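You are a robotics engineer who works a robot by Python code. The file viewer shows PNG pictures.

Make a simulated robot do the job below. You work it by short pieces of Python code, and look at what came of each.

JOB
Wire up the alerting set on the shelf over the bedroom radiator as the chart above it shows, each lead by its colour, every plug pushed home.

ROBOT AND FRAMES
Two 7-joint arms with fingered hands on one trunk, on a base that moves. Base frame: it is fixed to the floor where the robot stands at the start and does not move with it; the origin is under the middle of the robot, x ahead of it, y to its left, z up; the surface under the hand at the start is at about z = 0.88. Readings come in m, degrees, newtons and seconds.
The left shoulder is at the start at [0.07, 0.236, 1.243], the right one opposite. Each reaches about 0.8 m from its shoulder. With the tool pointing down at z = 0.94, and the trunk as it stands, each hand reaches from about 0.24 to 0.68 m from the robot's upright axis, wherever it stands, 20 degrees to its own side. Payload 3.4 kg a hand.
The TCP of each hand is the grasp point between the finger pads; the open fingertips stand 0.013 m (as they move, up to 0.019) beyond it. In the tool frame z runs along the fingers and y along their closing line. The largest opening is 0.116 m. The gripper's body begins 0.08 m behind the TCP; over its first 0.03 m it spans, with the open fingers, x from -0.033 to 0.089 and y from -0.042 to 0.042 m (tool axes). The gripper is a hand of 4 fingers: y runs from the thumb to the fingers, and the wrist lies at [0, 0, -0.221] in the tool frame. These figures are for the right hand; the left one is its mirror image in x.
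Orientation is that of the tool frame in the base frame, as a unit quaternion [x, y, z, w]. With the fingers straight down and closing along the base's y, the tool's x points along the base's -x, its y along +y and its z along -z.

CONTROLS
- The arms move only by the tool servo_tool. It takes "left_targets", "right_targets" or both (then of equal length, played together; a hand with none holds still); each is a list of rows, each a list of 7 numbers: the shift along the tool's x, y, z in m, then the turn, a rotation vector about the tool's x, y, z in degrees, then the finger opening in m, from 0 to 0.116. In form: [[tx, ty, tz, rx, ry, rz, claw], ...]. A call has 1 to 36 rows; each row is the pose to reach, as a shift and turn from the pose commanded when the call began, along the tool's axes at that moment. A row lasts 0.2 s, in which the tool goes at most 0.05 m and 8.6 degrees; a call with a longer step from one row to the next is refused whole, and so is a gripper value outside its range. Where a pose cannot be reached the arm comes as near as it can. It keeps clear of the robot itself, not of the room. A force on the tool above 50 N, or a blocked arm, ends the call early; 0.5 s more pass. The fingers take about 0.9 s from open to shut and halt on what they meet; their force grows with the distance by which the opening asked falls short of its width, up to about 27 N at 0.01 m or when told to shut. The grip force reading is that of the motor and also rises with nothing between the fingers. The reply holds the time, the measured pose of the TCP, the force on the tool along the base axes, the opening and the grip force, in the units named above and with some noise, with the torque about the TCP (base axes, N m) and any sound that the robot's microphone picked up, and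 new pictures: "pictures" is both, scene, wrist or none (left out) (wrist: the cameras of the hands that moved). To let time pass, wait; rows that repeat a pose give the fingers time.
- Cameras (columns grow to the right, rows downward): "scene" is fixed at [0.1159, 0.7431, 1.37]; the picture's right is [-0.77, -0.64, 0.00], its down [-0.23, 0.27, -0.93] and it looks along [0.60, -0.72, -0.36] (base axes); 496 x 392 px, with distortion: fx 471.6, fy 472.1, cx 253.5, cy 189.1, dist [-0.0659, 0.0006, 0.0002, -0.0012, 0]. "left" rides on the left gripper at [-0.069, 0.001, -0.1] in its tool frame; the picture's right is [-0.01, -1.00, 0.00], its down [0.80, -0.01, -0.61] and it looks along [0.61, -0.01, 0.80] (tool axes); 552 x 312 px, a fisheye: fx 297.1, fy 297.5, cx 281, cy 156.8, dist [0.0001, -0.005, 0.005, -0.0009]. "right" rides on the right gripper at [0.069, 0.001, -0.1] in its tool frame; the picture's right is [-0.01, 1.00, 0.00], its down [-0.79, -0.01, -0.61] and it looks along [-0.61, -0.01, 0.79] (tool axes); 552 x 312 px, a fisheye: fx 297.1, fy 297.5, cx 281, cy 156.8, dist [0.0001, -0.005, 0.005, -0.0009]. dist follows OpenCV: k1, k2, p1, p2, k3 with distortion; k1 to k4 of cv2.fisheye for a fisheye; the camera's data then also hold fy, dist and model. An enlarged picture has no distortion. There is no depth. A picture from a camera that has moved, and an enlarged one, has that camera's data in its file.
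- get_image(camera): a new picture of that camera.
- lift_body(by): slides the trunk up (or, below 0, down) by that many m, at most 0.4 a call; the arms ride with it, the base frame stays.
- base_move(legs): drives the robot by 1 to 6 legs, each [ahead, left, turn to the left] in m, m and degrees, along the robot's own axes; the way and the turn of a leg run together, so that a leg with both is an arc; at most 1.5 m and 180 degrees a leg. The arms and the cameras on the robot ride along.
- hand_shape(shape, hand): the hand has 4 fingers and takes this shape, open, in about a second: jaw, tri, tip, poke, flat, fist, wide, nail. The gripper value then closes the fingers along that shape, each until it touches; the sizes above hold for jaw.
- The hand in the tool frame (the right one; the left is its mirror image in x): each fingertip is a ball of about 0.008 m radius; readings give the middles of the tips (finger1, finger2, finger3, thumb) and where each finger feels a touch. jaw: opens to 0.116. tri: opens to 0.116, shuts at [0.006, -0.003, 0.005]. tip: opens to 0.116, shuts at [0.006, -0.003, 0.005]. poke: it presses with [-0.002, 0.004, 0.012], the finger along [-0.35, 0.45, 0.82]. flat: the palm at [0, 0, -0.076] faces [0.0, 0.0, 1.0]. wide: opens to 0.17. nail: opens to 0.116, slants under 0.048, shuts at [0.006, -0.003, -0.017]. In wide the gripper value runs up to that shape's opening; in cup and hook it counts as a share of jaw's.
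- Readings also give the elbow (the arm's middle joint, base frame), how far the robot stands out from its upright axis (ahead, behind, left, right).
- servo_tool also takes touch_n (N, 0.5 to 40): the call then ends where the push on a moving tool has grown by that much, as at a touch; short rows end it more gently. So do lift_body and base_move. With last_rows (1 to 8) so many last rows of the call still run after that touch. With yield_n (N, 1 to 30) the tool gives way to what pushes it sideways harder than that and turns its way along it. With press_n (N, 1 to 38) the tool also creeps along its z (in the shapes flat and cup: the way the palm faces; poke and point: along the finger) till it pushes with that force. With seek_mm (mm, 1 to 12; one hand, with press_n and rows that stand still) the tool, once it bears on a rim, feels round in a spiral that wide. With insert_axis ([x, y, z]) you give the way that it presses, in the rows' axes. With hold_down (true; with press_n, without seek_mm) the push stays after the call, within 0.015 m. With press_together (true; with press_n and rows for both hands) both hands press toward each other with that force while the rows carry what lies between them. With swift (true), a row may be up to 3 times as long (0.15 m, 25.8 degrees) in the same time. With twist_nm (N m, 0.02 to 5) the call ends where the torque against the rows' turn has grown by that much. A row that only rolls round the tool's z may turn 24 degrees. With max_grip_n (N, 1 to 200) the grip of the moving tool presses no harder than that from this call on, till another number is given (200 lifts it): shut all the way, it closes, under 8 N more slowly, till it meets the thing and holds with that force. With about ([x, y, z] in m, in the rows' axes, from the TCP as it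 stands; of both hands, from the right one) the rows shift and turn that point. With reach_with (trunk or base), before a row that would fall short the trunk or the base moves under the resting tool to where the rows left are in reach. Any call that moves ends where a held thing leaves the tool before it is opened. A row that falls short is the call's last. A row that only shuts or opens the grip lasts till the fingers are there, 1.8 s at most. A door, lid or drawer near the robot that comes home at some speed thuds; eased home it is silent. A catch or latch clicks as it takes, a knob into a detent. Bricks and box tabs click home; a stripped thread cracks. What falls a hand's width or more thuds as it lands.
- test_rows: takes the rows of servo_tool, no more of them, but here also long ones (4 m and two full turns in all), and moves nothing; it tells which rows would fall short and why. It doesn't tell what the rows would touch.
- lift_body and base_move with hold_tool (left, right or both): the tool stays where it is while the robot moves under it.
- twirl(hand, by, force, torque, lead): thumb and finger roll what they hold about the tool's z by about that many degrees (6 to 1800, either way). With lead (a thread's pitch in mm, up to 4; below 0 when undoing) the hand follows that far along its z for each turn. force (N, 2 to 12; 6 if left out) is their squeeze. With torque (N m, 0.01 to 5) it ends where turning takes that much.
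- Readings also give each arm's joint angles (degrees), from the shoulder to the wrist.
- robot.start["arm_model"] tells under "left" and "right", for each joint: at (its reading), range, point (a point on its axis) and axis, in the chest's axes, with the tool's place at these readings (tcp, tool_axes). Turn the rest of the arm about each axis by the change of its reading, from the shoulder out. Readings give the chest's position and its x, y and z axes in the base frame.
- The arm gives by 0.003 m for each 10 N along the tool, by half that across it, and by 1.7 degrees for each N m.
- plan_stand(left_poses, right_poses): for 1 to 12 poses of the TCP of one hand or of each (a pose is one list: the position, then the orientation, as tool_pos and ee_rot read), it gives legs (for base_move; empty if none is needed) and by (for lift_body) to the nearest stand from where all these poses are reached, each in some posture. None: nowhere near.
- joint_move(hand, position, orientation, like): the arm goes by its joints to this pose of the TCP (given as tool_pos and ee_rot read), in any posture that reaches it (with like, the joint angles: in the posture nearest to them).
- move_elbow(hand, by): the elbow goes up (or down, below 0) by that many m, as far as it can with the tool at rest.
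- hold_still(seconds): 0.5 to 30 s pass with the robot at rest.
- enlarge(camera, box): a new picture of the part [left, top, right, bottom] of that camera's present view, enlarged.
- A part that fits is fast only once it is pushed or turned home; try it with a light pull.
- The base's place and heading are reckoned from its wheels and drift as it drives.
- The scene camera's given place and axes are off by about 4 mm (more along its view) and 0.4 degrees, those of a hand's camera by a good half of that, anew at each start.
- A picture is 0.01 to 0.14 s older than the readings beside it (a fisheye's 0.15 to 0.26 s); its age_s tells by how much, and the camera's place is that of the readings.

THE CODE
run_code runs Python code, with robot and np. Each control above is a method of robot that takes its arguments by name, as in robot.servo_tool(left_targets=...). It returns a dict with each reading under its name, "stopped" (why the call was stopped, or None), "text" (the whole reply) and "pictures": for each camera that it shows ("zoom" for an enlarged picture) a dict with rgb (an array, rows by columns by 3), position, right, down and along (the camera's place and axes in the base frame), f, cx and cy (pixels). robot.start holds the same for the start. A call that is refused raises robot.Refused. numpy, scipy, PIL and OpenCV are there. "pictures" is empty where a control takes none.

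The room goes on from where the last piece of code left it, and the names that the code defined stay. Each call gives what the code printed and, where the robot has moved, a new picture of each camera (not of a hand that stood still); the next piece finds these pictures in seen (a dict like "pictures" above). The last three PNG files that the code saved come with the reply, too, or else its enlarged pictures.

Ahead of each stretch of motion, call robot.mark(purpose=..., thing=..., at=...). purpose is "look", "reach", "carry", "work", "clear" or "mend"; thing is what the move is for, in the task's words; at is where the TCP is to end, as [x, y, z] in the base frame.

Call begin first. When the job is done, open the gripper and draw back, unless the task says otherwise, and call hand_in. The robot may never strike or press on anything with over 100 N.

Request:
begin()

```text
The code runs in /workdir/runs/start0.
time_s: 0.0
left_tool_pos: [0.5272, 0.1853, 1.1961]
left_ee_rot: [0.0, 1.0, 0.001, -0.001]
left_contact_force: [-1.0, -1.1, -0.2]
left_torque: [-0.03, -0.03, 0.01]
left_opening: 0.1155
left_grip_force: 0.0
left_shape: jaw
left_fingertips: [[-0.0189, 0.0664, 0.005], [0.019, 0.0662, 0.0058], [0.0187, -0.0662, 0.0053], [-0.019, -0.0651, 0.0056]]
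left_joint angles: [106.7, 34.1, -83.2, 76.4, -79.9, 108.7, -45.1]
left_elbow: [0.3006, 0.366, 1.3165]
right_tool_pos: [0.5396, -0.1817, 1.1759]
right_ee_rot: [0.0, 1.0, 0.0, -0.001]
right_contact_force: [-0.7, 0.5, 0.2]
right_torque: [0.01, 0.03, -0.01]
right_opening: 0.1159
right_grip_force: 0.0
right_shape: jaw
right_fingertips: [[0.0191, 0.0667, 0.006], [-0.0195, 0.0662, 0.0051], [-0.0194, -0.0662, 0.004], [0.0196, -0.0657, 0.0049]]
right_joint angles: [106.6, 33.1, -86.9, 74.7, -79.6, 105.1, 133.4]
right_elbow: [0.3066, -0.3621, 1.3168]
trunk travel left (down, up): [-0.75, 0.19]
robot x, y, heading: [-0.0034, -0.0021, -0.2]
stands out: [0.624, 0.263, 0.434, 0.428]
chest position: [0.0042, -0.0008, 1.2432]
chest axes: [[1.0, 0.0, -0.0034], [0.0, 1.0, 0.0], [0.0034, 0.0, 1.0]]
at 0 s; pictures: scene, right, left
```

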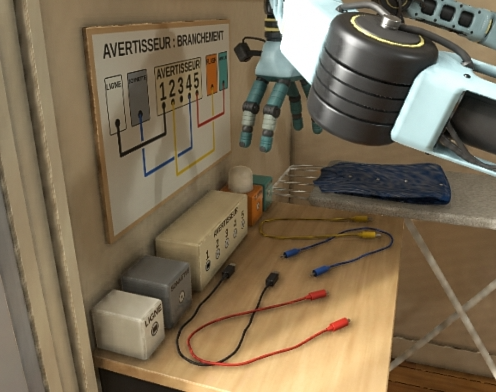

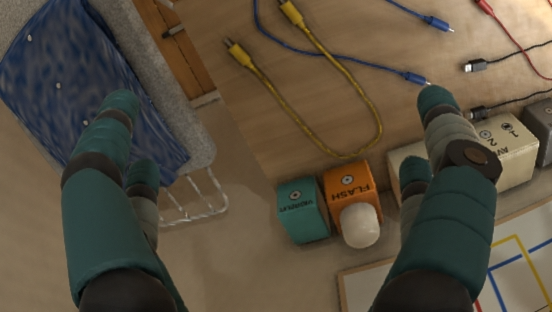

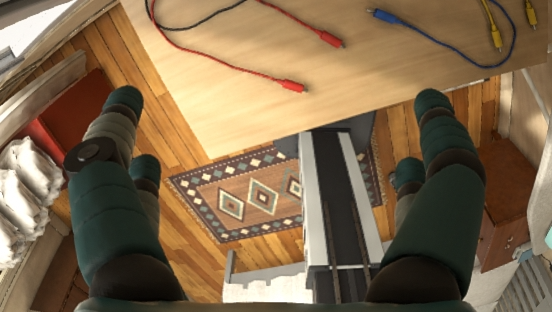

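```python
from PIL import Image
import cv2
print(robot.start.keys())
print({k:(v if k!='rgb' else v.shape) for k,v in robot.start['pictures']['scene'].items()})
print({k:(v if k!='rgb' else v.shape) for k,v in robot.start['pictures']['left'].items()})
print({k:(v if k!='rgb' else v.shape) for k,v in robot.start['pictures']['right'].items()})
r=robot.enlarge(camera='scene', box=[80,15,245,245]); 
print({k:(v if k!='rgb' else v.shape) for k,v in r['pictures']['zoom'].items()})
r=robot.enlarge(camera='scene', box=[85,160,290,375])
r=robot.enlarge(camera='scene', box=[170,200,400,375])
print(robot.start['arm_model'])
```

```text
dict_keys(['stopped', 'text', 'time_s', 'left_tool_pos', 'left_ee_rot', 'left_contact_force', 'left_torque', 'left_opening', 'left_grip_force', 'left_shape', 'left_fingertips', 'left_joint angles', 'left_elbow', 'right_tool_pos', 'right_ee_rot', 'right_contact_force', 'right_torque', 'right_opening', 'right_grip_force', 'right_shape', 'right_fingertips', 'right_joint angles', 'right_elbow', 'trunk travel left (down, up)', 'robot x, y, heading', 'stands out', 'chest position', 'chest axes', 'pictures', 'arm_model'])
{'position': array([0.1159, 0.7431, 1.37  ]), 'right': array([-0.7686, -0.6397,  0.    ]), 'down': array([-0.2283,  0.2744, -0.9341]), 'along': array([ 0.5975, -0.718 , -0.3569]), 'f': 471.6, 'cx': 253.5, 'cy': 189.1, 'fy': 472.1, 'dist': array([-0.0659,  0.0006,  0.0002, -0.0012,  0.    ]), 'model': 'radial', 'age_s': 0.026, 'rgb': (392, 496, 3)}
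{'position': array([0.5984, 0.1852, 1.2962]), 'right': array([ 8.4e-03, -1.0e+00,  8.0e-04]), 'down': array([-0.7945, -0.0062,  0.6072]), 'along': array([-0.6072, -0.0058, -0.7945]), 'f': 297.1, 'cx': 281.0, 'cy': 156.8, 'fy': 297.5, 'dist': array([ 0.0001, -0.005 ,  0.005 , -0.0009]), 'model': 'fisheye', 'age_s': 0.235, 'rgb': (312, 552, 3)}
{'position': array([ 0.4717, -0.1802,  1.2764]), 'right': array([ 0.0085,  1.    , -0.001 ]), 'down': array([ 0.796 , -0.0062,  0.6053]), 'along': array([ 0.6053, -0.0059, -0.7959]), 'f': 297.1, 'cx': 281.0, 'cy': 156.8, 'fy': 297.5, 'dist': array([ 0.0001, -0.005 ,  0.005 , -0.0009]), 'model': 'fisheye', 'age_s': 0.191, 'rgb': (312, 552, 3)}
{'position': array([0.1159, 0.7431, 1.37  ]), 'right': array([-0.7686, -0.6397,  0.    ]), 'down': array([-0.2283,  0.2744, -0.9341]), 'along': array([ 0.5975, -0.718 , -0.3569]), 'f': 783.7, 'cx': 401.6, 'cy': 294.1, 'age_s': 0.026, 'rgb': (388, 496, 3)}
{'left': {'at': [106.73, 34.06, -83.16, 76.41, -79.92, 108.72, -45.14], 'range': [[-66.0, 170.0], [-23.0, 147.0], [-147.0, 147.0], [2.0, 144.0], [-164.0, 164.0], [-115.0, 115.0], [-172.0, 172.0]], 'point': [[0.0658, 0.1692, 0.0003], [0.0658, 0.2361, 0.0003], [0.1308, 0.282, 0.0201], [0.2968, 0.3657, 0.0742], [0.3806, 0.3219, 0.1106], [0.5187, 0.1841, 0.1776], [0.5191, 0.1841, 0.1226]], 'axis': [[0.0, -1.0, 0.0], [-0.2912, 0.0, 0.9567], [-0.7926, -0.56, -0.2412], [0.3529, -0.0986, -0.9305], [-0.6695, 0.668, -0.3247], [0.7052, 0.7089, 0.0043], [-0.0058, -0.0003, 1.0]], 'slides': [False, False, False, False, False, False, False], 'tcp': [0.52, 0.1841, -0.0438], 'tool_axes': [[-1.0, -0.0002, -0.0058], [-0.0002, 1.0, 0.0003], [0.0058, 0.0003, -1.0]]}, 'right': {'at': [106.57, 33.06, -86.92, 74.74, -79.59, 105.11, 133.44], 'range': [[-66.0, 170.0],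 [-23.0, 147.0], [-147.0, 147.0], [2.0, 144.0], [-164.0, 164.0], [-115.0, 115.0], [-172.0, 172.0]], 'point': [[0.0658, -0.1692, 0.0003], [0.0658, -0.2361, 0.0003], [0.1316, -0.2809, 0.0201], [0.2998, -0.3613, 0.0724], [0.3861, -0.3182, 0.1032], [0.5304, -0.1812, 0.1579], [0.5307, -0.1812, 0.1029]], 'axis': [[0.0, -1.0, 0.0], [0.2884, 0.0, -0.9575], [0.8025, -0.5455, 0.2417], [-0.3161, -0.0451, 0.9477], [0.6994, 0.6638, 0.2648], [-0.6876, 0.7261, -0.0041], [0.0059, 0.0, -1.0]], 'slides': [False, False, False, False, False, False, False], 'tcp': [0.5317, -0.1812, -0.0635], 'tool_axes': [[-1.0, -0.0001, -0.0059], [-0.0001, 1.0, 0.0], [0.0059, 0.0, -1.0]]}}
at 0 s; pictures: 002_zoom.png, 003_zoom.png, 004_zoom.png
```

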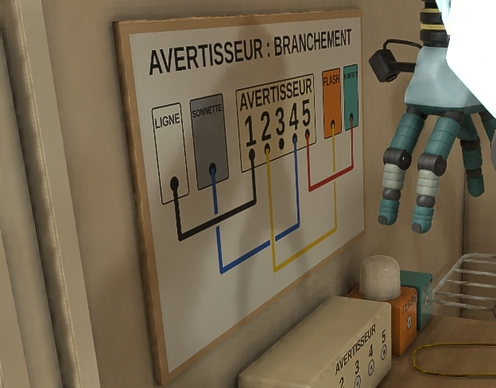

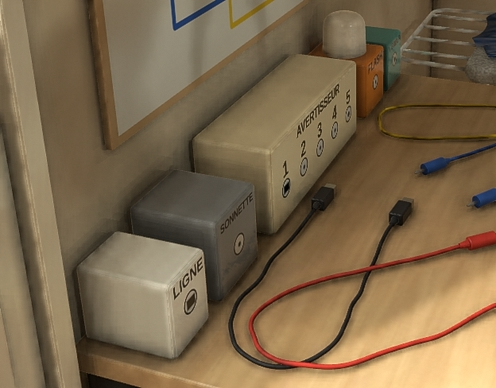

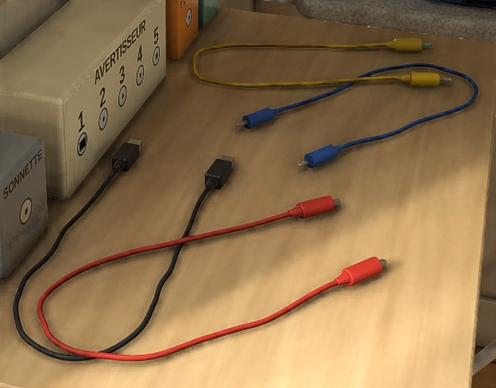

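```python
import os
print(os.getcwd(), os.listdir('.'))
Z={}
def zoom(cam,box,name=None):
    r=robot.enlarge(camera=cam, box=box); z=r['pictures']['zoom']
    if name: Z[name]=z
    return z
zoom('scene',[100,50,240,190],'chart')
zoom('scene',[135,265,215,345],'s1')
zoom('scene',[190,200,270,280],'s2')
```

```text
/workdir/runs/start0 ['now.json', '.link', '.new', '.mark', '.shown', 'printed.txt', 'pics']
at 0 s; pictures: 005_zoom.png, 006_zoom.png, 007_zoom.png
```

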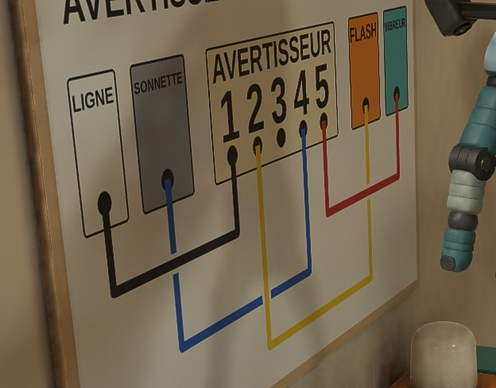

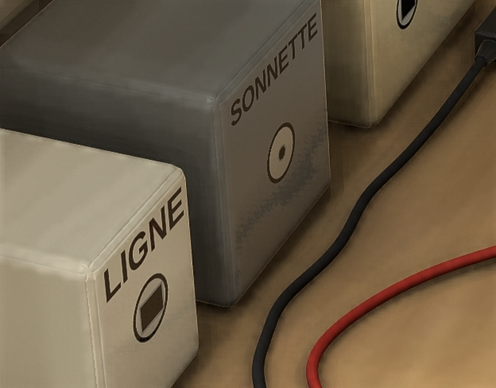

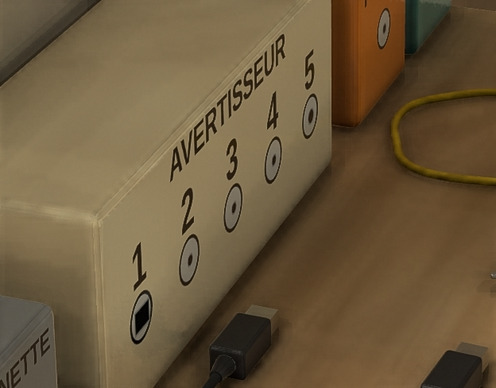

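```python
zoom('right',[400,0,552,130],'r1')
zoom('right',[200,0,350,100],'r2')
zoom('right',[270,140,420,250],'r3')
```

```text
at 0 s; pictures: 008_zoom.png, 009_zoom.png, 010_zoom.png
```

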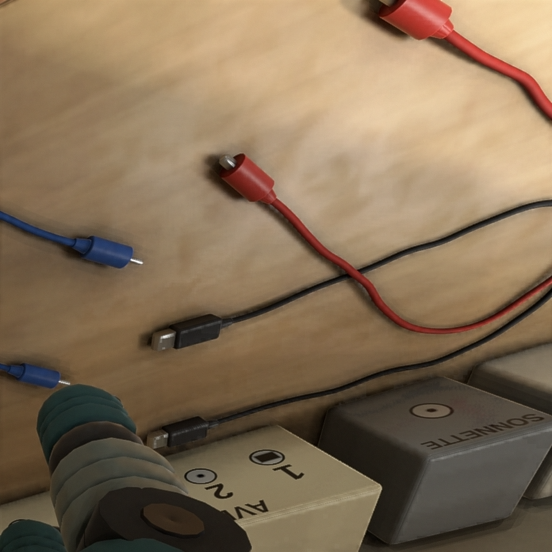

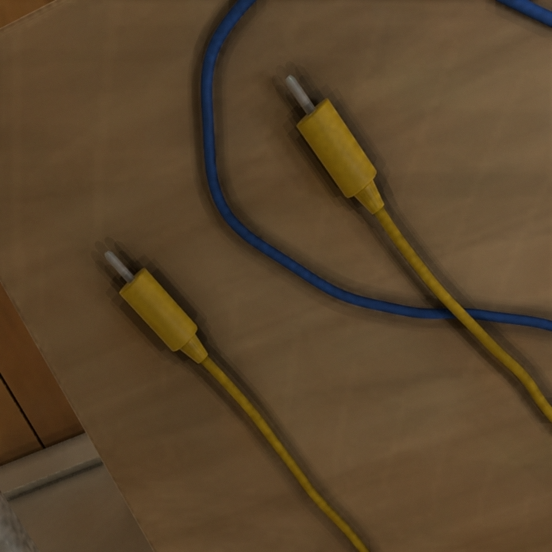

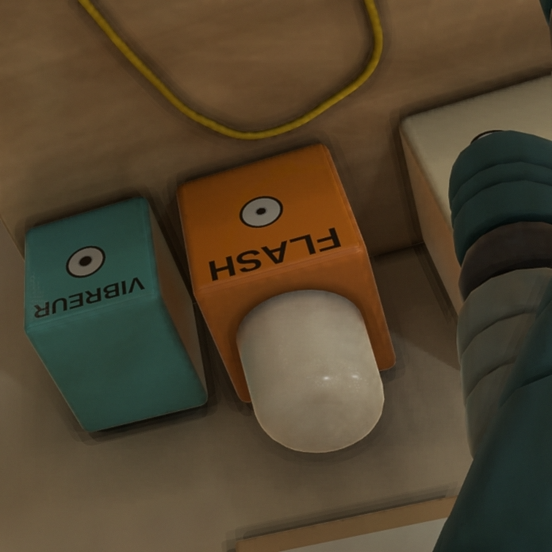

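```python
from scipy.spatial.transform import Rotation as R
np.set_printoptions(precision=4, suppress=True, linewidth=160)
def ray(c,u,v):
    fy=c.get('fy',c['f'])
    model=c.get('model',None)
    K=np.array([[c['f'],0,c['cx']],[0,fy,c['cy']],[0,0,1.]])
    if model=='fisheye':
        p=cv2.fisheye.undistortPoints(np.array([[[u,v]]],float),K,np.array(c['dist'],float))[0,0]
    elif model=='radial':
        p=cv2.undistortPoints(np.array([[[u,v]]],float),K,np.array(c['dist'],float))[0,0]
    else:
        p=[(u-c['cx'])/c['f'],(v-c['cy'])/fy]
    d=p[0]*np.array(c['right'])+p[1]*np.array(c['down'])+np.array(c['along'])
    return np.array(c['position'],float), d/np.linalg.norm(d)
def proj(c,P):
    P=np.atleast_2d(np.array(P,float))-c['position']
    Q=np.stack([P@c['right'],P@c['down'],P@c['along']],1)
    fy=c.get('fy',c['f']); model=c.get('model',None)
    K=np.array([[c['f'],0,c['cx']],[0,fy,c['cy']],[0,0,1.]])
    if model=='fisheye':
        o=cv2.fisheye.projectPoints(Q[None],np.zeros(3),np.zeros(3),K,np.array(c['dist'],float))[0][0]
    elif model=='radial':
        o=cv2.projectPoints(Q,np.zeros(3),np.zeros(3),K,np.array(c['dist'],float))[0][:,0]
    else:
        o=np.stack([Q[:,0]/Q[:,2]*c['f']+c['cx'],Q[:,1]/Q[:,2]*fy+c['cy']],1)
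    return o if len(o)>1 else o[0]
def tri(*obs):
    A=np.zeros((3,3));b=np.zeros(3);rs=[]
    for c,u,v in obs:
        o,d=ray(c,u,v);M=np.eye(3)-np.outer(d,d);A+=M;b+=M@o;rs.append((o,M))
    P=np.linalg.solve(A,b)
    return P,[round(float(np.linalg.norm(M@(P-o)))*1000,1) for o,M in rs]
def onz(c,u,v,z):
    o,d=ray(c,u,v);return o+d*(z-o[2])/d[2]
def onplane(c,u,v,p,n):
    o,d=ray(c,u,v);return o+d*((np.array(p)-o)@n)/(d@n)
for k in Z: print(k,{a:(b if a!='rgb' else b.shape) for a,b in Z[k].items()})
print('sock1',tri((Z['s2'],142,316),(Z['r1'],267,457)))
print('sock2',tri((Z['s2'],189,259),(Z['r1'],200,476)))
print('sonn',tri((Z['s1'],282,152),(Z['r1'],432,411)))
print('flash',tri((Z['s2'],384,28),(Z['r3'],261,211)))
zoom('scene',[270,235,370,340],'s3')
zoom('scene',[305,195,400,290],'s4')
zoom('left',[255,0,420,115],'l1')
```

```text
chart {'position': array([0.1159, 0.7431, 1.37  ]), 'right': array([-0.7686, -0.6397,  0.    ]), 'down': array([-0.2283,  0.2744, -0.9341]), 'along': array([ 0.5975, -0.718 , -0.3569]), 'f': 1292.5, 'cx': 479.3, 'cy': 385.4, 'age_s': 0.026, 'rgb': (388, 496, 3)}
s1 {'position': array([0.1159, 0.7431, 1.37  ]), 'right': array([-0.7686, -0.6397,  0.    ]), 'down': array([-0.2283,  0.2744, -0.9341]), 'along': array([ 0.5975, -0.718 , -0.3569]), 'f': 2245.8, 'cx': 624.7, 'cy': -361.8, 'age_s': 0.026, 'rgb': (388, 496, 3)}
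s2 {'position': array([0.1159, 0.7431, 1.37  ]), 'right': array([-0.7686, -0.6397,  0.    ]), 'down': array([-0.2283,  0.2744, -0.9341]), 'along': array([ 0.5975, -0.718 , -0.3569]), 'f': 2279.5, 'cx': 361.9, 'cy': -52.6, 'age_s': 0.026, 'rgb': (388, 496, 3)}
r1 {'position': array([ 0.4717, -0.1802,  1.2764]), 'right': array([ 0.0085,  1.    , -0.001 ]), 'down': array([ 0.796 , -0.0062,  0.6053]), 'along': array([ 0.6053, -0.0059, -0.7959]), 'f': 502.4, 'cx': -213.7, 'cy': 521.0, 'age_s': 0.191, 'rgb': (552, 552, 3)}
r2 {'position': array([ 0.4717, -0.1802,  1.2764]), 'right': array([ 0.0085,  1.    , -0.001 ]), 'down': array([ 0.796 , -0.0062,  0.6053]), 'along': array([ 0.6053, -0.0059, -0.7959]), 'f': 965.3, 'cx': 299.1, 'cy': 658.3, 'age_s': 0.191, 'rgb': (552, 552, 3)}
r3 {'position': array([ 0.4717, -0.1802,  1.2764]), 'right': array([ 0.0085,  1.    , -0.001 ]), 'down': array([ 0.796 , -0.0062,  0.6053]), 'along': array([ 0.6053, -0.0059, -0.7959]), 'f': 980.6, 'cx': 37.4, 'cy': 133.6, 'age_s': 0.191, 'rgb': (552, 552, 3)}
sock1 (array([0.6771, 0.2034, 0.9228]), [1.6, 1.6])
sock2 (array([0.6949, 0.1587, 0.9226]), [1.5, 1.5])
sonn (array([0.638 , 0.3052, 0.9226]), [1.8, 1.8])
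flash (array([ 0.785 , -0.0765,  0.9238]), [1.8, 1.8])
at 0 s; pictures: 011_zoom.png, 012_zoom.png, 013_zoom.png
```

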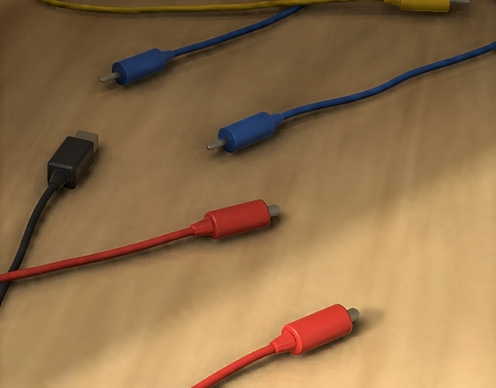

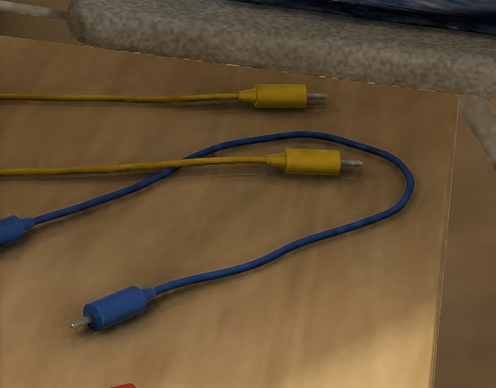

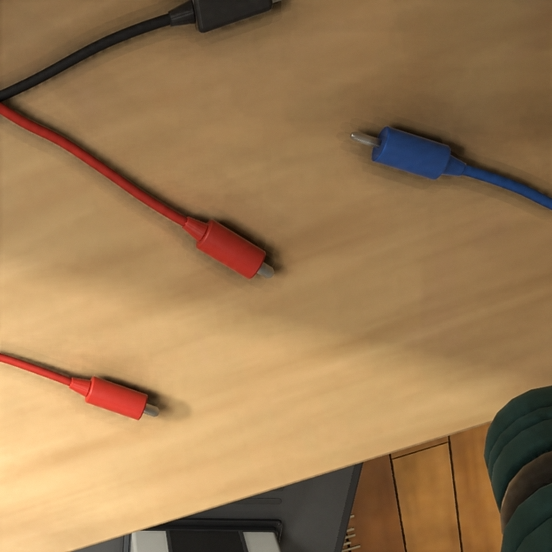

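```python
S=robot.get_image(camera='scene')['pictures']['scene']
Lc=robot.get_image(camera='left')['pictures']['left']
Rc=robot.get_image(camera='right')['pictures']['right']
def ortho(c,z,x0=0.3,x1=0.95,y0=-0.35,y1=0.55,res=0.001):
    xs=np.arange(x1,x0,-res);ys=np.arange(y1,y0,-res)
    X,Y=np.meshgrid(xs,ys,indexing='ij')
    P=np.stack([X.ravel(),Y.ravel(),np.full(X.size,z)],1)
    uv=proj(c,P).reshape(X.shape+(2,)).astype(np.float32)
    im=cv2.remap(np.ascontiguousarray(c['rgb']),uv[...,0],uv[...,1],cv2.INTER_CUBIC)
    for x in np.arange(np.ceil(x0*10)/10,x1,0.1):
        r=int(round((x1-x)/res));cv2.line(im,(0,r),(im.shape[1],r),(255,255,255),1);cv2.putText(im,'%.1f'%x,(2,r-2),0,0.4,(255,255,0),1)
    for y in np.arange(np.ceil(y0*10)/10,y1,0.1):
        r=int(round((y1-y)/res));cv2.line(im,(r,0),(r,im.shape[0]),(255,255,255),1);cv2.putText(im,'%.1f'%y,(r+2,10),0,0.4,(255,255,0),1)
    return im
for n,c in (('S',S),('L',Lc),('R',Rc)):
    Image.fromarray(ortho(c,0.885)).save(f'o{n}.png')
```

```text
at 0 s; pictures: oS.png, oL.png, oR.png
```

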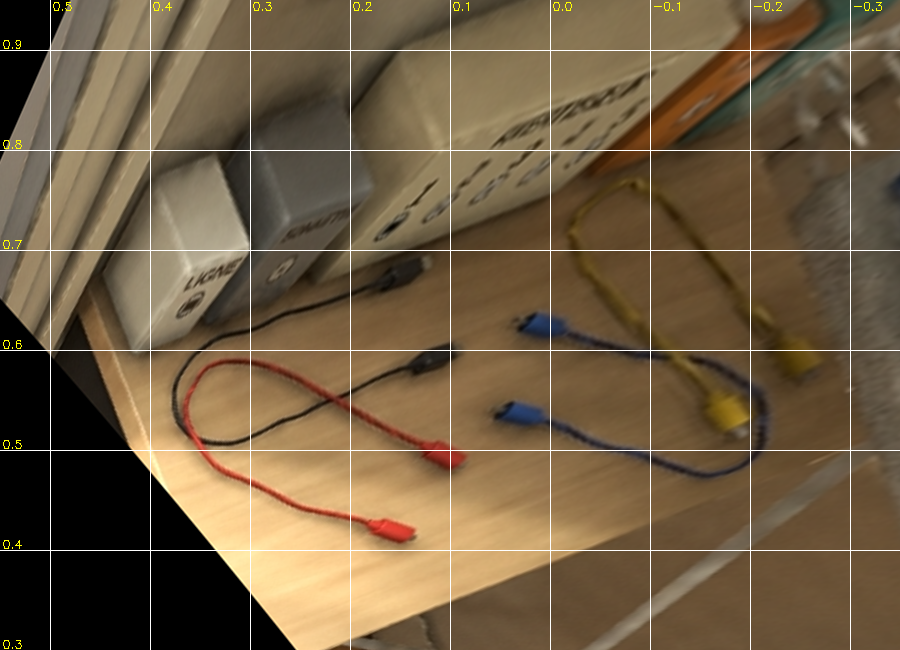

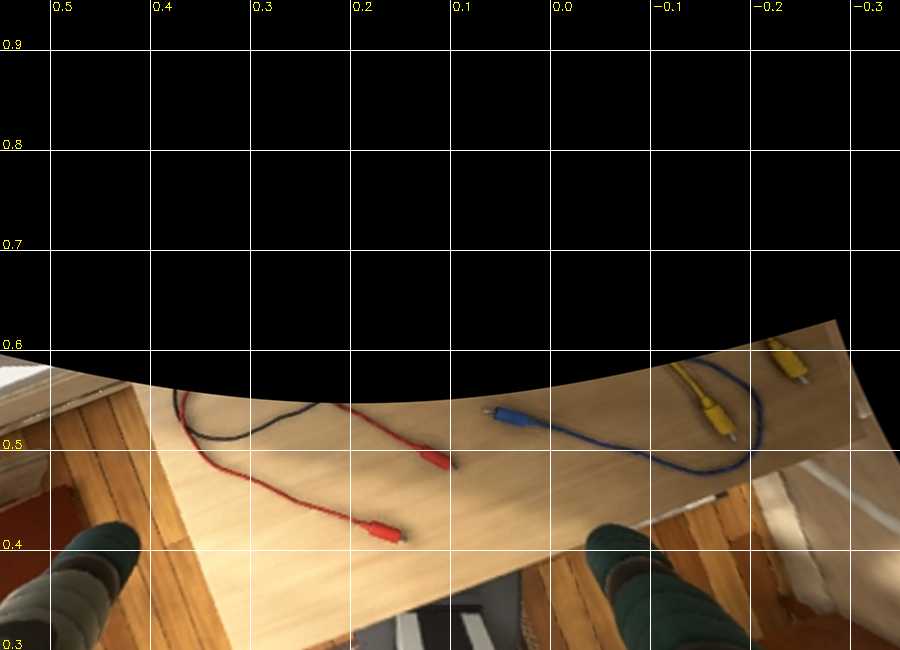

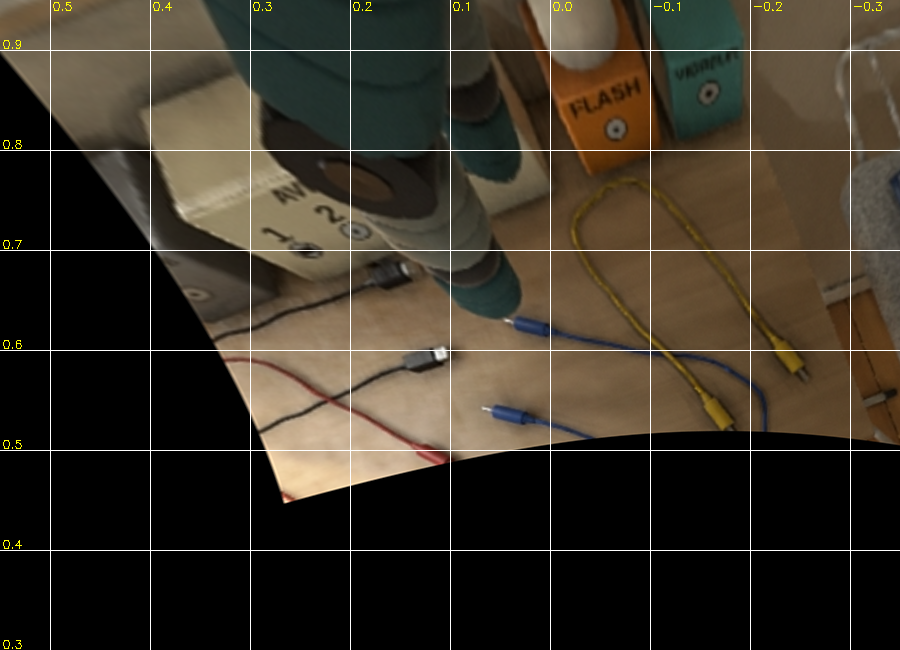

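```python
zoom('right',[455,55,500,130],'rb')
zoom('scene',[138,312,172,342],'slig')
zoom('scene',[195,250,245,290],'sb')
```

```text
at 0 s; pictures: 017_zoom.png, 018_zoom.png, 019_zoom.png
```

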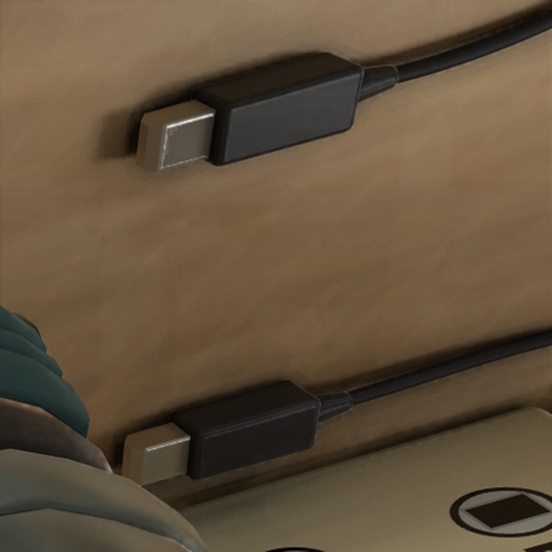

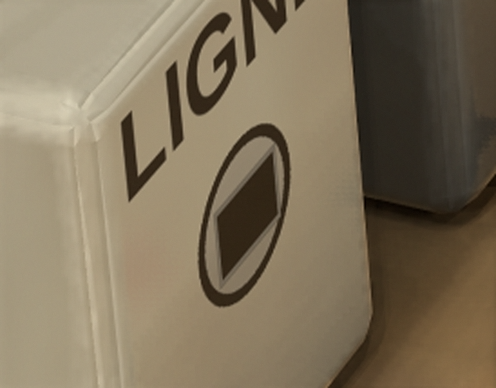

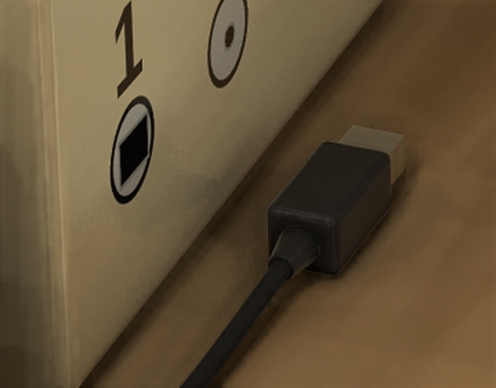

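```python
pts=[((198,479),(324,143)),((203,433),(389,155)),((318,398),(335,219)),((313,445),(270,208)),((505,511),(133,150))]
Ps=[]
for a,b in pts:
    P,e=tri((Z['rb'],*a),(Z['sb'],*b));Ps.append(P);print(P,e)
Ps=np.array(Ps)
print([np.linalg.norm(Ps[i]-Ps[(i+1)%4]) for i in range(4)])
zoom('left',[272,65,318,105],'lrA')
zoom('scene',[320,308,360,340],'srA')
zoom('left',[360,0,406,36],'lbB')
```

```text
[0.6821 0.1445 0.8959] [1.7, 1.7]
[0.6685 0.1396 0.896 ] [1.7, 1.7]
[0.6594 0.1653 0.8957] [1.1, 1.1]
[0.6726 0.1705 0.8958] [1.4, 1.4]
[0.6774 0.2033 0.9221] [1.5, 1.5]
[np.float64(0.014479594684919836), np.float64(0.027228190391200224), np.float64(0.014203445237251238), np.float64(0.027628931525421865)]
at 0 s; pictures: 020_zoom.png, 021_zoom.png, 022_zoom.png
```

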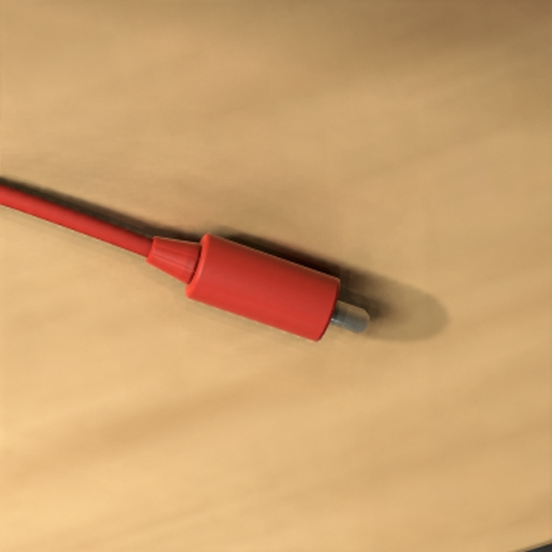

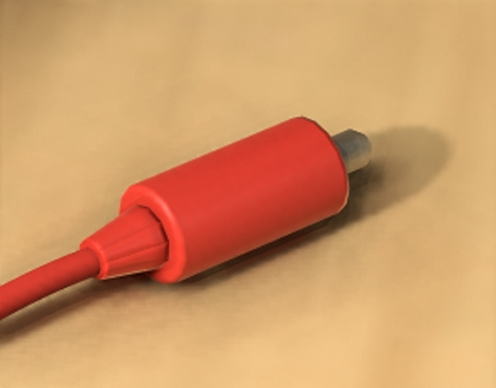

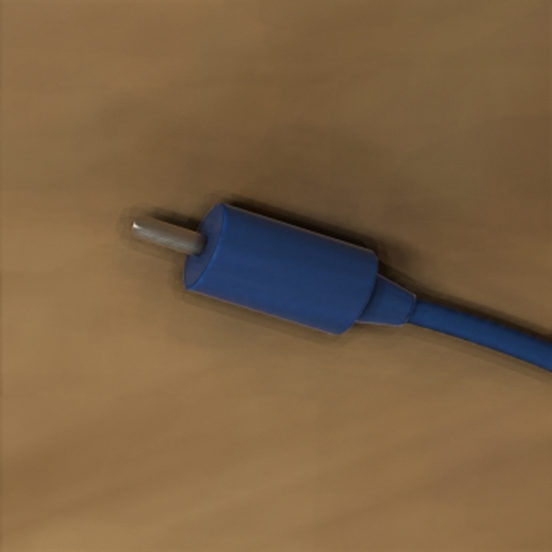

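```python
zoom('scene',[275,240,335,305],'sbl')
zoom('right',[395,5,465,95],'rbl')
zoom('scene',[345,205,390,245],'sy')
```

```text
at 0 s; pictures: 023_zoom.png, 024_zoom.png, 025_zoom.png
```

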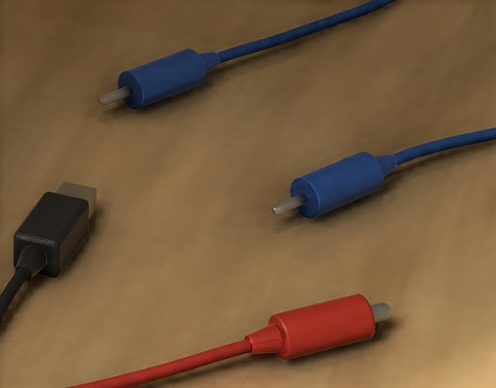

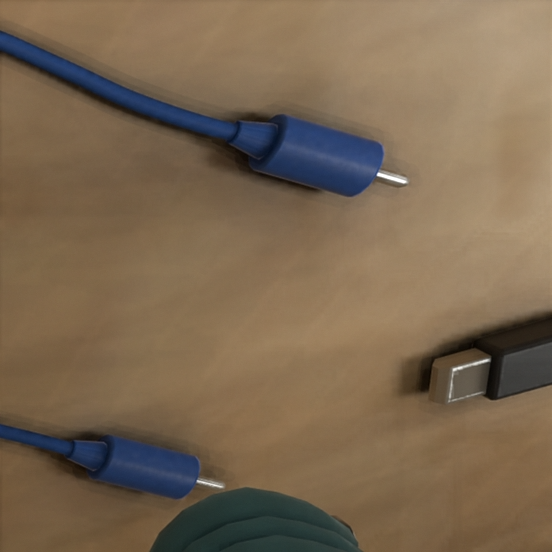

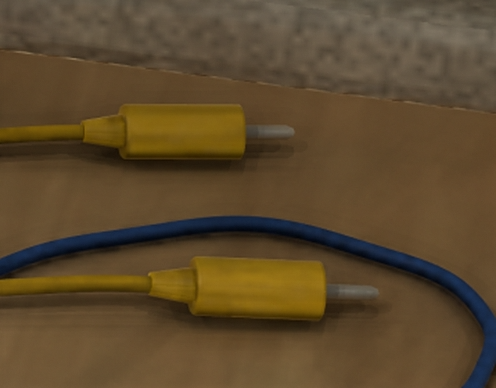

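```python
from scipy.optimize import least_squares
obs={
 'sock1':[('sb',133,150),('rb',505,511)],
 'sock2':[('s2',189,259),('r1',200,476)],
 'sonn':[('s1',282,152),('r1',432,411)],
 'flash':[('s2',384,28),('r3',261,211)],
 'kA_fl':[('rb',198,479),('sb',324,143)],'kA_fr':[('rb',203,433),('sb',389,155)],'kA_rr':[('rb',318,398),('sb',335,219)],'kA_rl':[('rb',313,445),('sb',270,208)],
 'bB_tip':[('sbl',273,210),('rbl',409,182),('lbB',132,227)],
 'bB_neck':[('sbl',394,160),('rbl',234,133),('lbB',412,309)],
 'bA_tip':[('sbl',99,101),('rbl',225,486)],
 'bA_neck':[('sbl',217,58),('rbl',73,450)],
 'rA_tip':[('srA',369,146),('lrA',369,321)],
 'rA_neck':[('srA',93,260),('lrA',151,251)],
 'rB_tip':[('sbl',390,310),('l1',273,273),('r1',221,158)],
 'rB_neck':[('sbl',249,344),('l1',187,223),('r1',273,200)],
 'yB_tip':[('sy',295,131),('r2',107,253)],
 'yB_neck':[('sy',83,132),('r2',203,359)],
 'yA_tip':[('sy',379,292),('r2',289,76)],
 'yA_neck':[('sy',150,285),('r2',379,210)],
}
camof=lambda k:{'s':0,'r':1,'l':2}[k[0]]
def pert(c,p):
    Rm=R.from_rotvec(p[3:6]).as_matrix();d=dict(c)
    d['position']=np.array(c['position'])+p[:3]
    for a in('right','down','along'):d[a]=Rm@np.array(c[a])
    return d
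names=list(obs)
X0=np.array([tri(*[(Z[k],u,v) for k,u,v in obs[n]])[0] for n in names])
def res(x):
    cp=x[:18].reshape(3,6);X=x[18:].reshape(-1,3);r=[]
    for n,P in zip(names,X):
        for k,u,v in obs[n]:
            c=pert(Z[k],cp[camof(k)]);r+=list((proj(c,P)-[u,v])/1.5)
    sig=np.array([[.004]*3+[np.radians(.4)]*3,[.0025]*3+[np.radians(.25)]*3,[.0025]*3+[np.radians(.25)]*3])
    r+=list((cp/sig*1.7).ravel())
    return np.array(r)
sol=least_squares(res,np.r_[np.zeros(18),X0.ravel()],x_scale=1e-3)
cp=sol.x[:18].reshape(3,6);PT=dict(zip(names,sol.x[18:].reshape(-1,3)))
print(sol.cost);print(cp[:,:3]*1000,np.degrees(cp[:,3:]))
for n in names:print(n,PT[n])
for k in['bA','bB','rA','rB','yA','yB']:
    d=PT[k+'_tip']-PT[k+'_neck'];print(k,np.linalg.norm(d),np.degrees(np.arctan2(d[1],d[0])),np.degrees(np.arcsin(d[2]/np.linalg.norm(d))))
d=PT['sock1']-PT['sock2'];print(np.degrees(np.arctan2(d[1],d[0]))-90,np.linalg.norm(d))
d=PT['sonn']-PT['flash'];print(np.degrees(np.arctan2(d[1],d[0]))-90)
for n,(u,v) in dict(s1=(142,316),s2=(189,259),s3=(233,207),s4=(273,160),s5=(311,116)).items():
    print(n,onz(pert(Z['s2'],cp[0]),u,v,PT['sock1'][2]))
print('lig',onz(pert(Z['slig'],cp[0]),247,216,PT['sock1'][2]))
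print('vib',onz(pert(Z['r3'],cp[1]),85,261,PT['sock1'][2]))
```

```text
10.105603918147441
[[ 1.4148  0.2495 -1.8098]
 [-1.247  -0.2556 -0.3793]
 [ 0.6944  0.1581  1.0862]] [[-0.0032 -0.0503  0.1128]
 [ 0.029   0.0531 -0.0402]
 [ 0.0191  0.0231  0.132 ]]
sock1 [0.6782 0.2054 0.9207]
sock2 [0.6959 0.1607 0.921 ]
sonn [0.6382 0.3072 0.9214]
flash [ 0.7876 -0.0756  0.9212]
kA_fl [0.6831 0.1464 0.8943]
kA_fr [0.6694 0.1415 0.8944]
kA_rr [0.6604 0.1673 0.8943]
kA_rl [0.6736 0.1724 0.8943]
bB_tip [0.5409 0.0675 0.8882]
bB_neck [0.5283 0.0146 0.8883]
bA_tip [0.6285 0.0457 0.8879]
bA_neck [ 0.6154 -0.0064  0.8885]
rA_tip [0.4108 0.1414 0.8869]
rA_neck [0.4267 0.1884 0.8876]
rB_tip [0.4823 0.0921 0.8871]
rB_neck [0.5047 0.1359 0.8881]
yB_tip [ 0.5696 -0.2552  0.8874]
yB_neck [ 0.6114 -0.2214  0.8868]
yA_tip [ 0.5123 -0.1844  0.8871]
yA_neck [ 0.5552 -0.1517  0.8879]
bA 0.053794056976522814 75.87457998069512 -0.6250467655453777
bB 0.054332910828687346 76.6099838980773 -0.038367967422671165
rA 0.04962072331415246 -108.70661718224527 -0.8140515247060895
rB 0.049211853899455135 -116.97589160494945 -1.1471352129381696
yA 0.05394052250456521 -142.64649553099338 -0.8082066513310471
yB 0.05381411112411684 -140.99836726171975 0.6561481017653901
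21.559118627226013 0.048115869456863636
21.317228363738735
s1 [0.6786 0.2048 0.9207]
s2 [0.6963 0.1602 0.9207]
s3 [0.7136 0.1154 0.9207]
s4 [0.7307 0.071  0.9207]
s5 [0.7479 0.0258 0.9207]
lig [0.6057 0.3909 0.9207]
vib [ 0.8211 -0.1598  0.9207]
at 0 s; pictures: none, as the robot has not moved
```

```python
Image.fromarray(ortho(Lc,0.0,-0.8,0.7,-1.2,1.2,0.003)).save('floor.png')
Image.fromarray(cv2.resize(np.ascontiguousarray(Lc['rgb']),None,fx=2,fy=2,interpolation=cv2.INTER_CUBIC)).save('L2.png')
Image.fromarray(cv2.resize(np.ascontiguousarray(S['rgb']),None,fx=2.2,fy=2.2,interpolation=cv2.INTER_CUBIC)).save('S2.png')
H0=np.radians(21.3);nv=np.array([np.cos(H0),np.sin(H0),0]);tv=np.array([-np.sin(H0),np.cos(H0),0]);ez=np.array([0,0,1.])
def nt(P):P=np.array(P);return np.array([P@nv,P@tv,P[2]])
def W(n,t,z):return n*nv+t*tv+z*ez
for n in names:print(n,nt(PT[n]))
Sp=pert(S,cp[0]);Lp=pert(Lc,cp[2]);Rp=pert(Rc,cp[1])
for u,v in[(209,158),(300,131),(400,104),(540,63),(120,1)]:print('edge',nt(onz(Lp,u,v,0.88)))
```

```text
sock1 [ 0.7065 -0.055   0.9207]
sock2 [ 0.7067 -0.1031  0.921 ]
sonn [0.7062 0.0544 0.9214]
flash [ 0.7063 -0.3565  0.9212]
kA_fl [ 0.6896 -0.1117  0.8943]
kA_fr [ 0.6751 -0.1113  0.8944]
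kA_rr [ 0.676  -0.084   0.8943]
kA_rl [ 0.6902 -0.084   0.8943]
bB_tip [ 0.5284 -0.1336  0.8882]
bB_neck [ 0.4975 -0.1783  0.8883]
bA_tip [ 0.6022 -0.1857  0.8879]
bA_neck [ 0.571  -0.2295  0.8885]
rA_tip [ 0.4341 -0.0175  0.8869]
rA_neck [0.466  0.0205 0.8876]
rB_tip [ 0.4828 -0.0894  0.8871]
rB_neck [ 0.5196 -0.0567  0.8881]
yB_tip [ 0.438  -0.4447  0.8874]
yB_neck [ 0.4892 -0.4283  0.8868]
yA_tip [ 0.4103 -0.3579  0.8871]
yA_neck [ 0.4621 -0.343   0.8879]
edge [0.3703 0.1904 0.88  ]
edge [0.3661 0.019  0.88  ]
edge [ 0.3599 -0.155   0.88  ]
edge [ 0.3623 -0.4693  0.88  ]
edge [0.6798 0.1873 0.88  ]
at 0 s; pictures: floor.png, L2.png, S2.png
```

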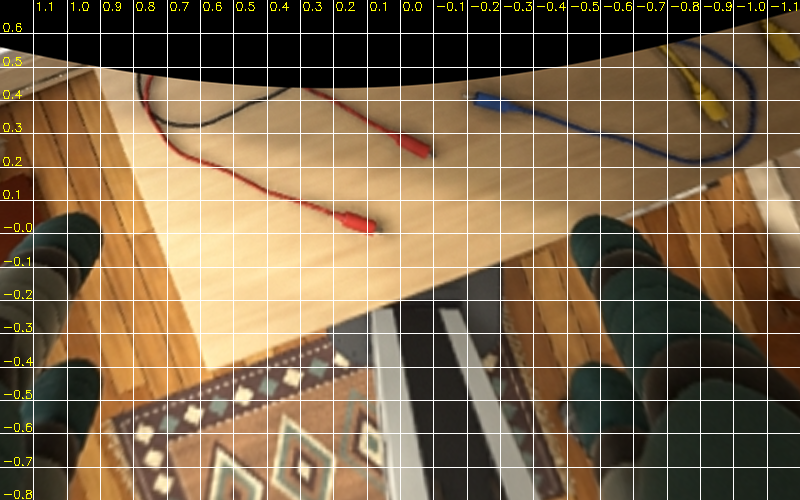

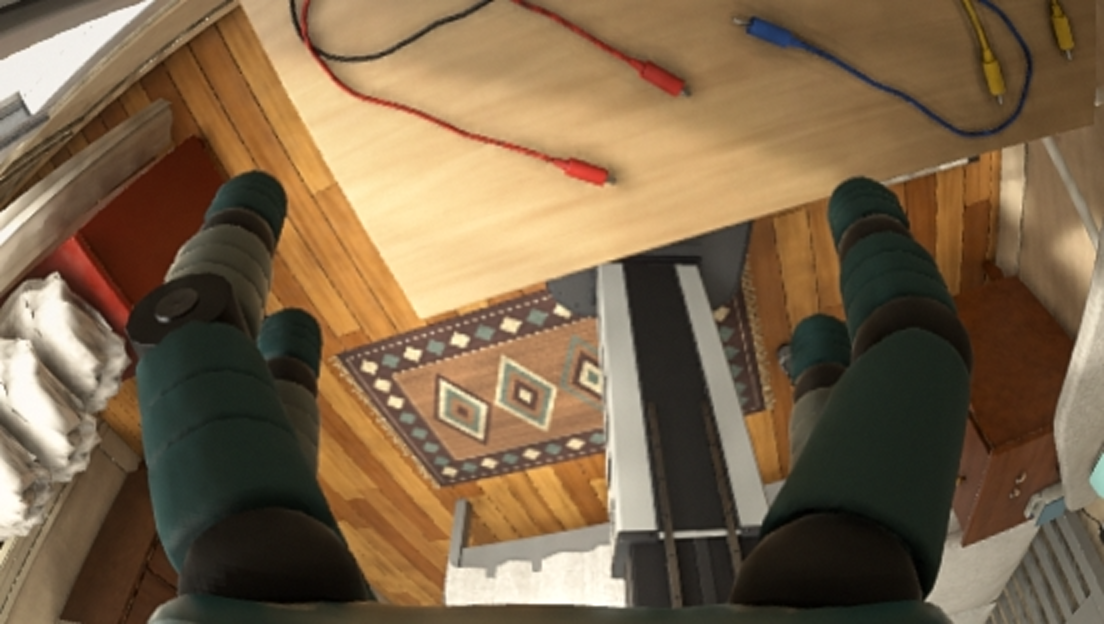

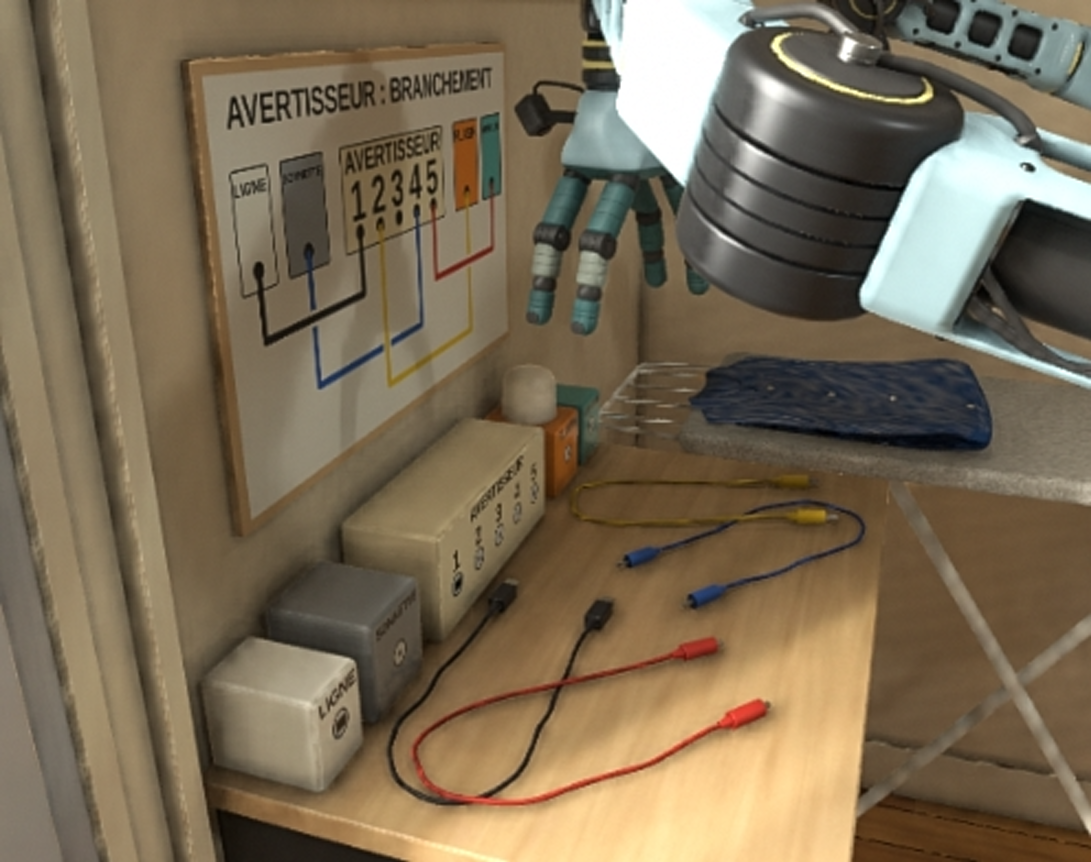

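```python
robot.mark(purpose='reach',thing='yellow lead plug',at=[0.534,-0.168,0.893])
r=robot.hand_shape(shape='tip',hand='right')
print(r['text'])
```

```text
time_s: 0.9
left_tool_pos: [0.5281, 0.1838, 1.1962]
left_ee_rot: [0.0, 1.0, 0.001, -0.001]
left_contact_force: [-0.1, 1.1, -0.5]
left_torque: [-0.02, 0.0, 0.03]
left_opening: 0.1155
left_grip_force: 0.1
left_shape: jaw
left_fingertips: [[-0.0189, 0.0664, 0.005], [0.019, 0.0662, 0.0058], [0.0187, -0.0662, 0.0053], [-0.019, -0.0651, 0.0056]]
left_joint angles: [106.8, 34.0, -83.2, 76.3, -79.9, 108.8, -45.2]
left_elbow: [0.3005, 0.3667, 1.3171]
right_tool_pos: [0.5397, -0.1815, 1.1764]
right_ee_rot: [0.0, 1.0, 0.0, -0.001]
right_contact_force: [0.5, 0.0, -0.3]
right_torque: [-0.01, -0.04, 0.02]
right_opening: 0.1159
right_grip_force: 0.2
right_shape: tip
right_fingertips: [[0.0191, 0.0667, 0.006], [-0.0195, 0.0662, 0.0051], [-0.0194, -0.0662, 0.004], [0.0196, -0.0657, 0.0049]]
right_joint angles: [106.6, 32.9, -86.9, 74.6, -79.5, 105.2, 133.4]
right_elbow: [0.3066, -0.3621, 1.3168]
trunk travel left (down, up): [-0.75, 0.19]
robot x, y, heading: [-0.0034, -0.0021, -0.2]
stands out: [0.624, 0.263, 0.434, 0.427]
chest position: [0.0042, -0.0008, 1.2432]
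chest axes: [[1.0, 0.0, -0.0034], [0.0, 1.0, 0.0], [0.0034, 0.0, 1.0]]
at 1 s; pictures: scene
```

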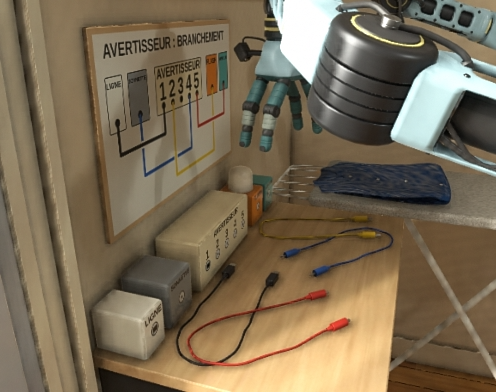

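```python
AM=robot.start['arm_model']
def fk(hand,q,full=False):
    m=AM[hand];Rm=np.eye(3);p=np.zeros(3);pts=[]
    for i in range(7):
        a=np.array(m['axis'][i]);a/=np.linalg.norm(a);c=np.array(m['point'][i])
        pts.append(Rm@c+p)
        Ri=R.from_rotvec(a*np.radians(q[i]-m['at'][i])).as_matrix()
        p=p+Rm@(c-Ri@c);Rm=Rm@Ri
    T=Rm@np.array(m['tcp'])+p;A=Rm@np.array(m['tool_axes']).T
    return (T,A,np.array(pts)) if full else (T,A)
def ik(hand,P,A,q0,w=0.0002):
    lo,hi=np.array(AM[hand]['range']).T
    def f(q):
        T,B=fk(hand,q)
        return np.r_[(T-P),0.2*R.from_matrix(B@A.T).as_rotvec(),w*np.radians(q-q0)*[1,1,1,1,1,1,0.2]*10]
    s=least_squares(f,np.clip(q0,lo+3.1,hi-3.1),bounds=(lo+3,hi-3))
    T,B=fk(hand,s.x)
    return s.x,np.linalg.norm(T-P),np.degrees(np.linalg.norm(R.from_matrix(B@A.T).as_rotvec()))
def ori(psi,th,s=1,hand='right'):
    # psi: plug heading (deg), th: lean of fingers toward the plug tip, s=+1 camera on the tip side
    p=np.radians(psi);t=np.radians(th);d=np.array([np.cos(p),np.sin(p),0])
    z=np.sin(t)*d-np.cos(t)*ez;x=(np.cos(t)*d+np.sin(t)*ez)*s*(1 if hand=='right' else -1)
    return np.stack([x,np.cross(z,x),z],1)
socks=dict(lig=0.144,sonn=0.0544,s1=-0.055,s2=-0.103,s4=-0.199,s5=-0.247,flash=-0.3565,vib=-0.447)
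plugs=dict(yA=(0.436,-0.350,-164),yB=(0.463,-0.436,-162),bA=(0.586,-0.208,54.6),bB=(0.513,-0.156,55.3),rA=(0.452,0.004,-130),rB=(0.503,-0.071,-138),kA=(0.65,-0.098,-91),kB=(0.595,-0.10,-95))
def chk(hand,bn,bt,zc,th,s):
    q0=np.array(AM[hand]['at']);q0=q0.copy()
    for k,t in socks.items():
        qq=q0.copy();qq[6]=(-60 if s==1 else 120)*(1 if hand=='right' else 1)
        q,e,ea=ik(hand,np.array([0.693-bn,t-bt,0.92-zc]),ori(0,th,s,hand),qq);print(k,q.round(0),round(e*1000,1),round(ea,1))
    for k,(n,t,psi) in plugs.items():
        qq=q0.copy();qq[6]=((-60 if s==1 else 120)+(-psi if hand=='right' else psi)+180)%360-180
        q,e,ea=ik(hand,np.array([n-bn,t-bt,0.89-zc]),ori(psi,th,s,hand),qq);print(k,q.round(0),round(e*1000,1),round(ea,1))
for th in(0,30):
    print('th',th);chk('right',0.10,-0.10,1.243,th,1)
# ironing board
print(nt(tri((Sp,272,190),(Rp,227,207))[0]),tri((Sp,272,190),(Rp,227,207))[1])
for u,v in[(216,150),(170,80),(120,5)]:print(nt(onz(Rp,u,v,0.85)),nt(onz(Rp,u,v,0.78)))
for u,v in[(310,203),(400,217),(495,228)]:print(nt(onz(Sp,u,v,0.85)),nt(onz(Sp,u,v,0.78)))
```

```text
th 0
lig [  76.  -20.  -90.   36. -104.   61.  -33.] 78.6 21.5
sonn [  78.  -20.  -90.   28. -100.   69.  -41.] 43.5 12.8
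s1 [ 79. -20. -92.  14. -95.  77. -55.] 12.2 3.8
s2 [ 80. -17. -97.  12. -89.  79. -60.] 2.6 0.8
s4 [ 82.  10. -97.  46. -90.  79. -53.] 0.0 0.0
s5 [ 82.  18. -96.  52. -91.  78. -55.] 0.0 0.0
flash [ 82.  31. -96.  56. -90.  78. -65.] 0.0 0.0
vib [ 81.  38. -96.  49. -88.  77. -78.] 0.0 0.0
yA [  82.   71. -109.  129. -110.   71.  135.] 0.0 0.0
yB [  83.   81. -108.  120. -104.   69.  114.] 0.0 0.0
bA [  80.   29. -100.   87.  -98.   75.  -85.] 0.0 0.0
bB [  80.   27. -102.  101. -102.   75.  -69.] 0.0 0.0
rA [  79.   -4. -103.   85. -100.   77.  131.] 0.0 0.0
rB [  79.   10. -102.   90. -101.   76.  130.] 0.0 0.0
kA [ 78.  -2. -99.  45. -92.  76.  49.] 0.0 0.0
kB [  79.    8. -100.   69.  -96.   76.   68.] 0.0 0.0
th 30
lig [  70.  -20.  -90.   45. -138.   57.  -16.] 54.6 13.9
sonn [  72.  -20.  -90.   40. -134.   64.  -21.] 12.9 3.6
s1 [  83.   -1. -107.   64. -119.   62.  -12.] 0.0 0.0
s2 [  84.   10. -106.   74. -122.   62.  -12.] 0.0 0.0
s4 [  83.   28. -104.   87. -126.   61.  -17.] 0.0 0.0
s5 [  82.   36. -103.   91. -126.   59.  -21.] 0.0 0.0
flash [  80.   52. -101.   94. -123.   53.  -34.] 0.0 0.0
vib [  80.   61. -100.   89. -115.   46.  -50.] 0.0 0.0
yA [  80.   50. -106.  101.  -84.   92.  125.] 0.0 0.0
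yB [  81.   57. -108.   93.  -86.   94.  109.] 0.0 0.0
bA [  71.   51.  -97.  106. -111.   43.  -84.] 0.0 0.0
bB [  70.   49. -100.  120. -128.   48.  -63.] 0.0 0.0
rA [  66.  -20.  -90.   50. -101.  105.  113.] 15.1 4.6
rB [  74.  -17. -102.   39.  -86.  103.  106.] 0.1 0.0
kA [  72.  -20.  -91.   26. -123.   94.   49.] 20.3 6.4
kB [  70.  -20.  -91.   31. -120.  101.   58.] 4.9 1.5
[ 0.7425 -0.6058  0.8657] [1.9, 1.9]
[ 0.6152 -0.5623  0.85  ] [ 0.6551 -0.599   0.78  ]
[ 0.464 -0.567  0.85 ] [ 0.479  -0.6045  0.78  ]
[ 0.3164 -0.5781  0.85  ] [ 0.3071 -0.6174  0.78  ]
[ 0.6234 -0.5833  0.85  ] [ 0.6564 -0.7499  0.78  ]
[ 0.3723 -0.5636  0.85  ] [ 0.3714 -0.7275  0.78  ]
[ 0.1328 -0.5691  0.85  ] [ 0.0995 -0.7338  0.78  ]
at 1 s; pictures: none, as the robot has not moved
```

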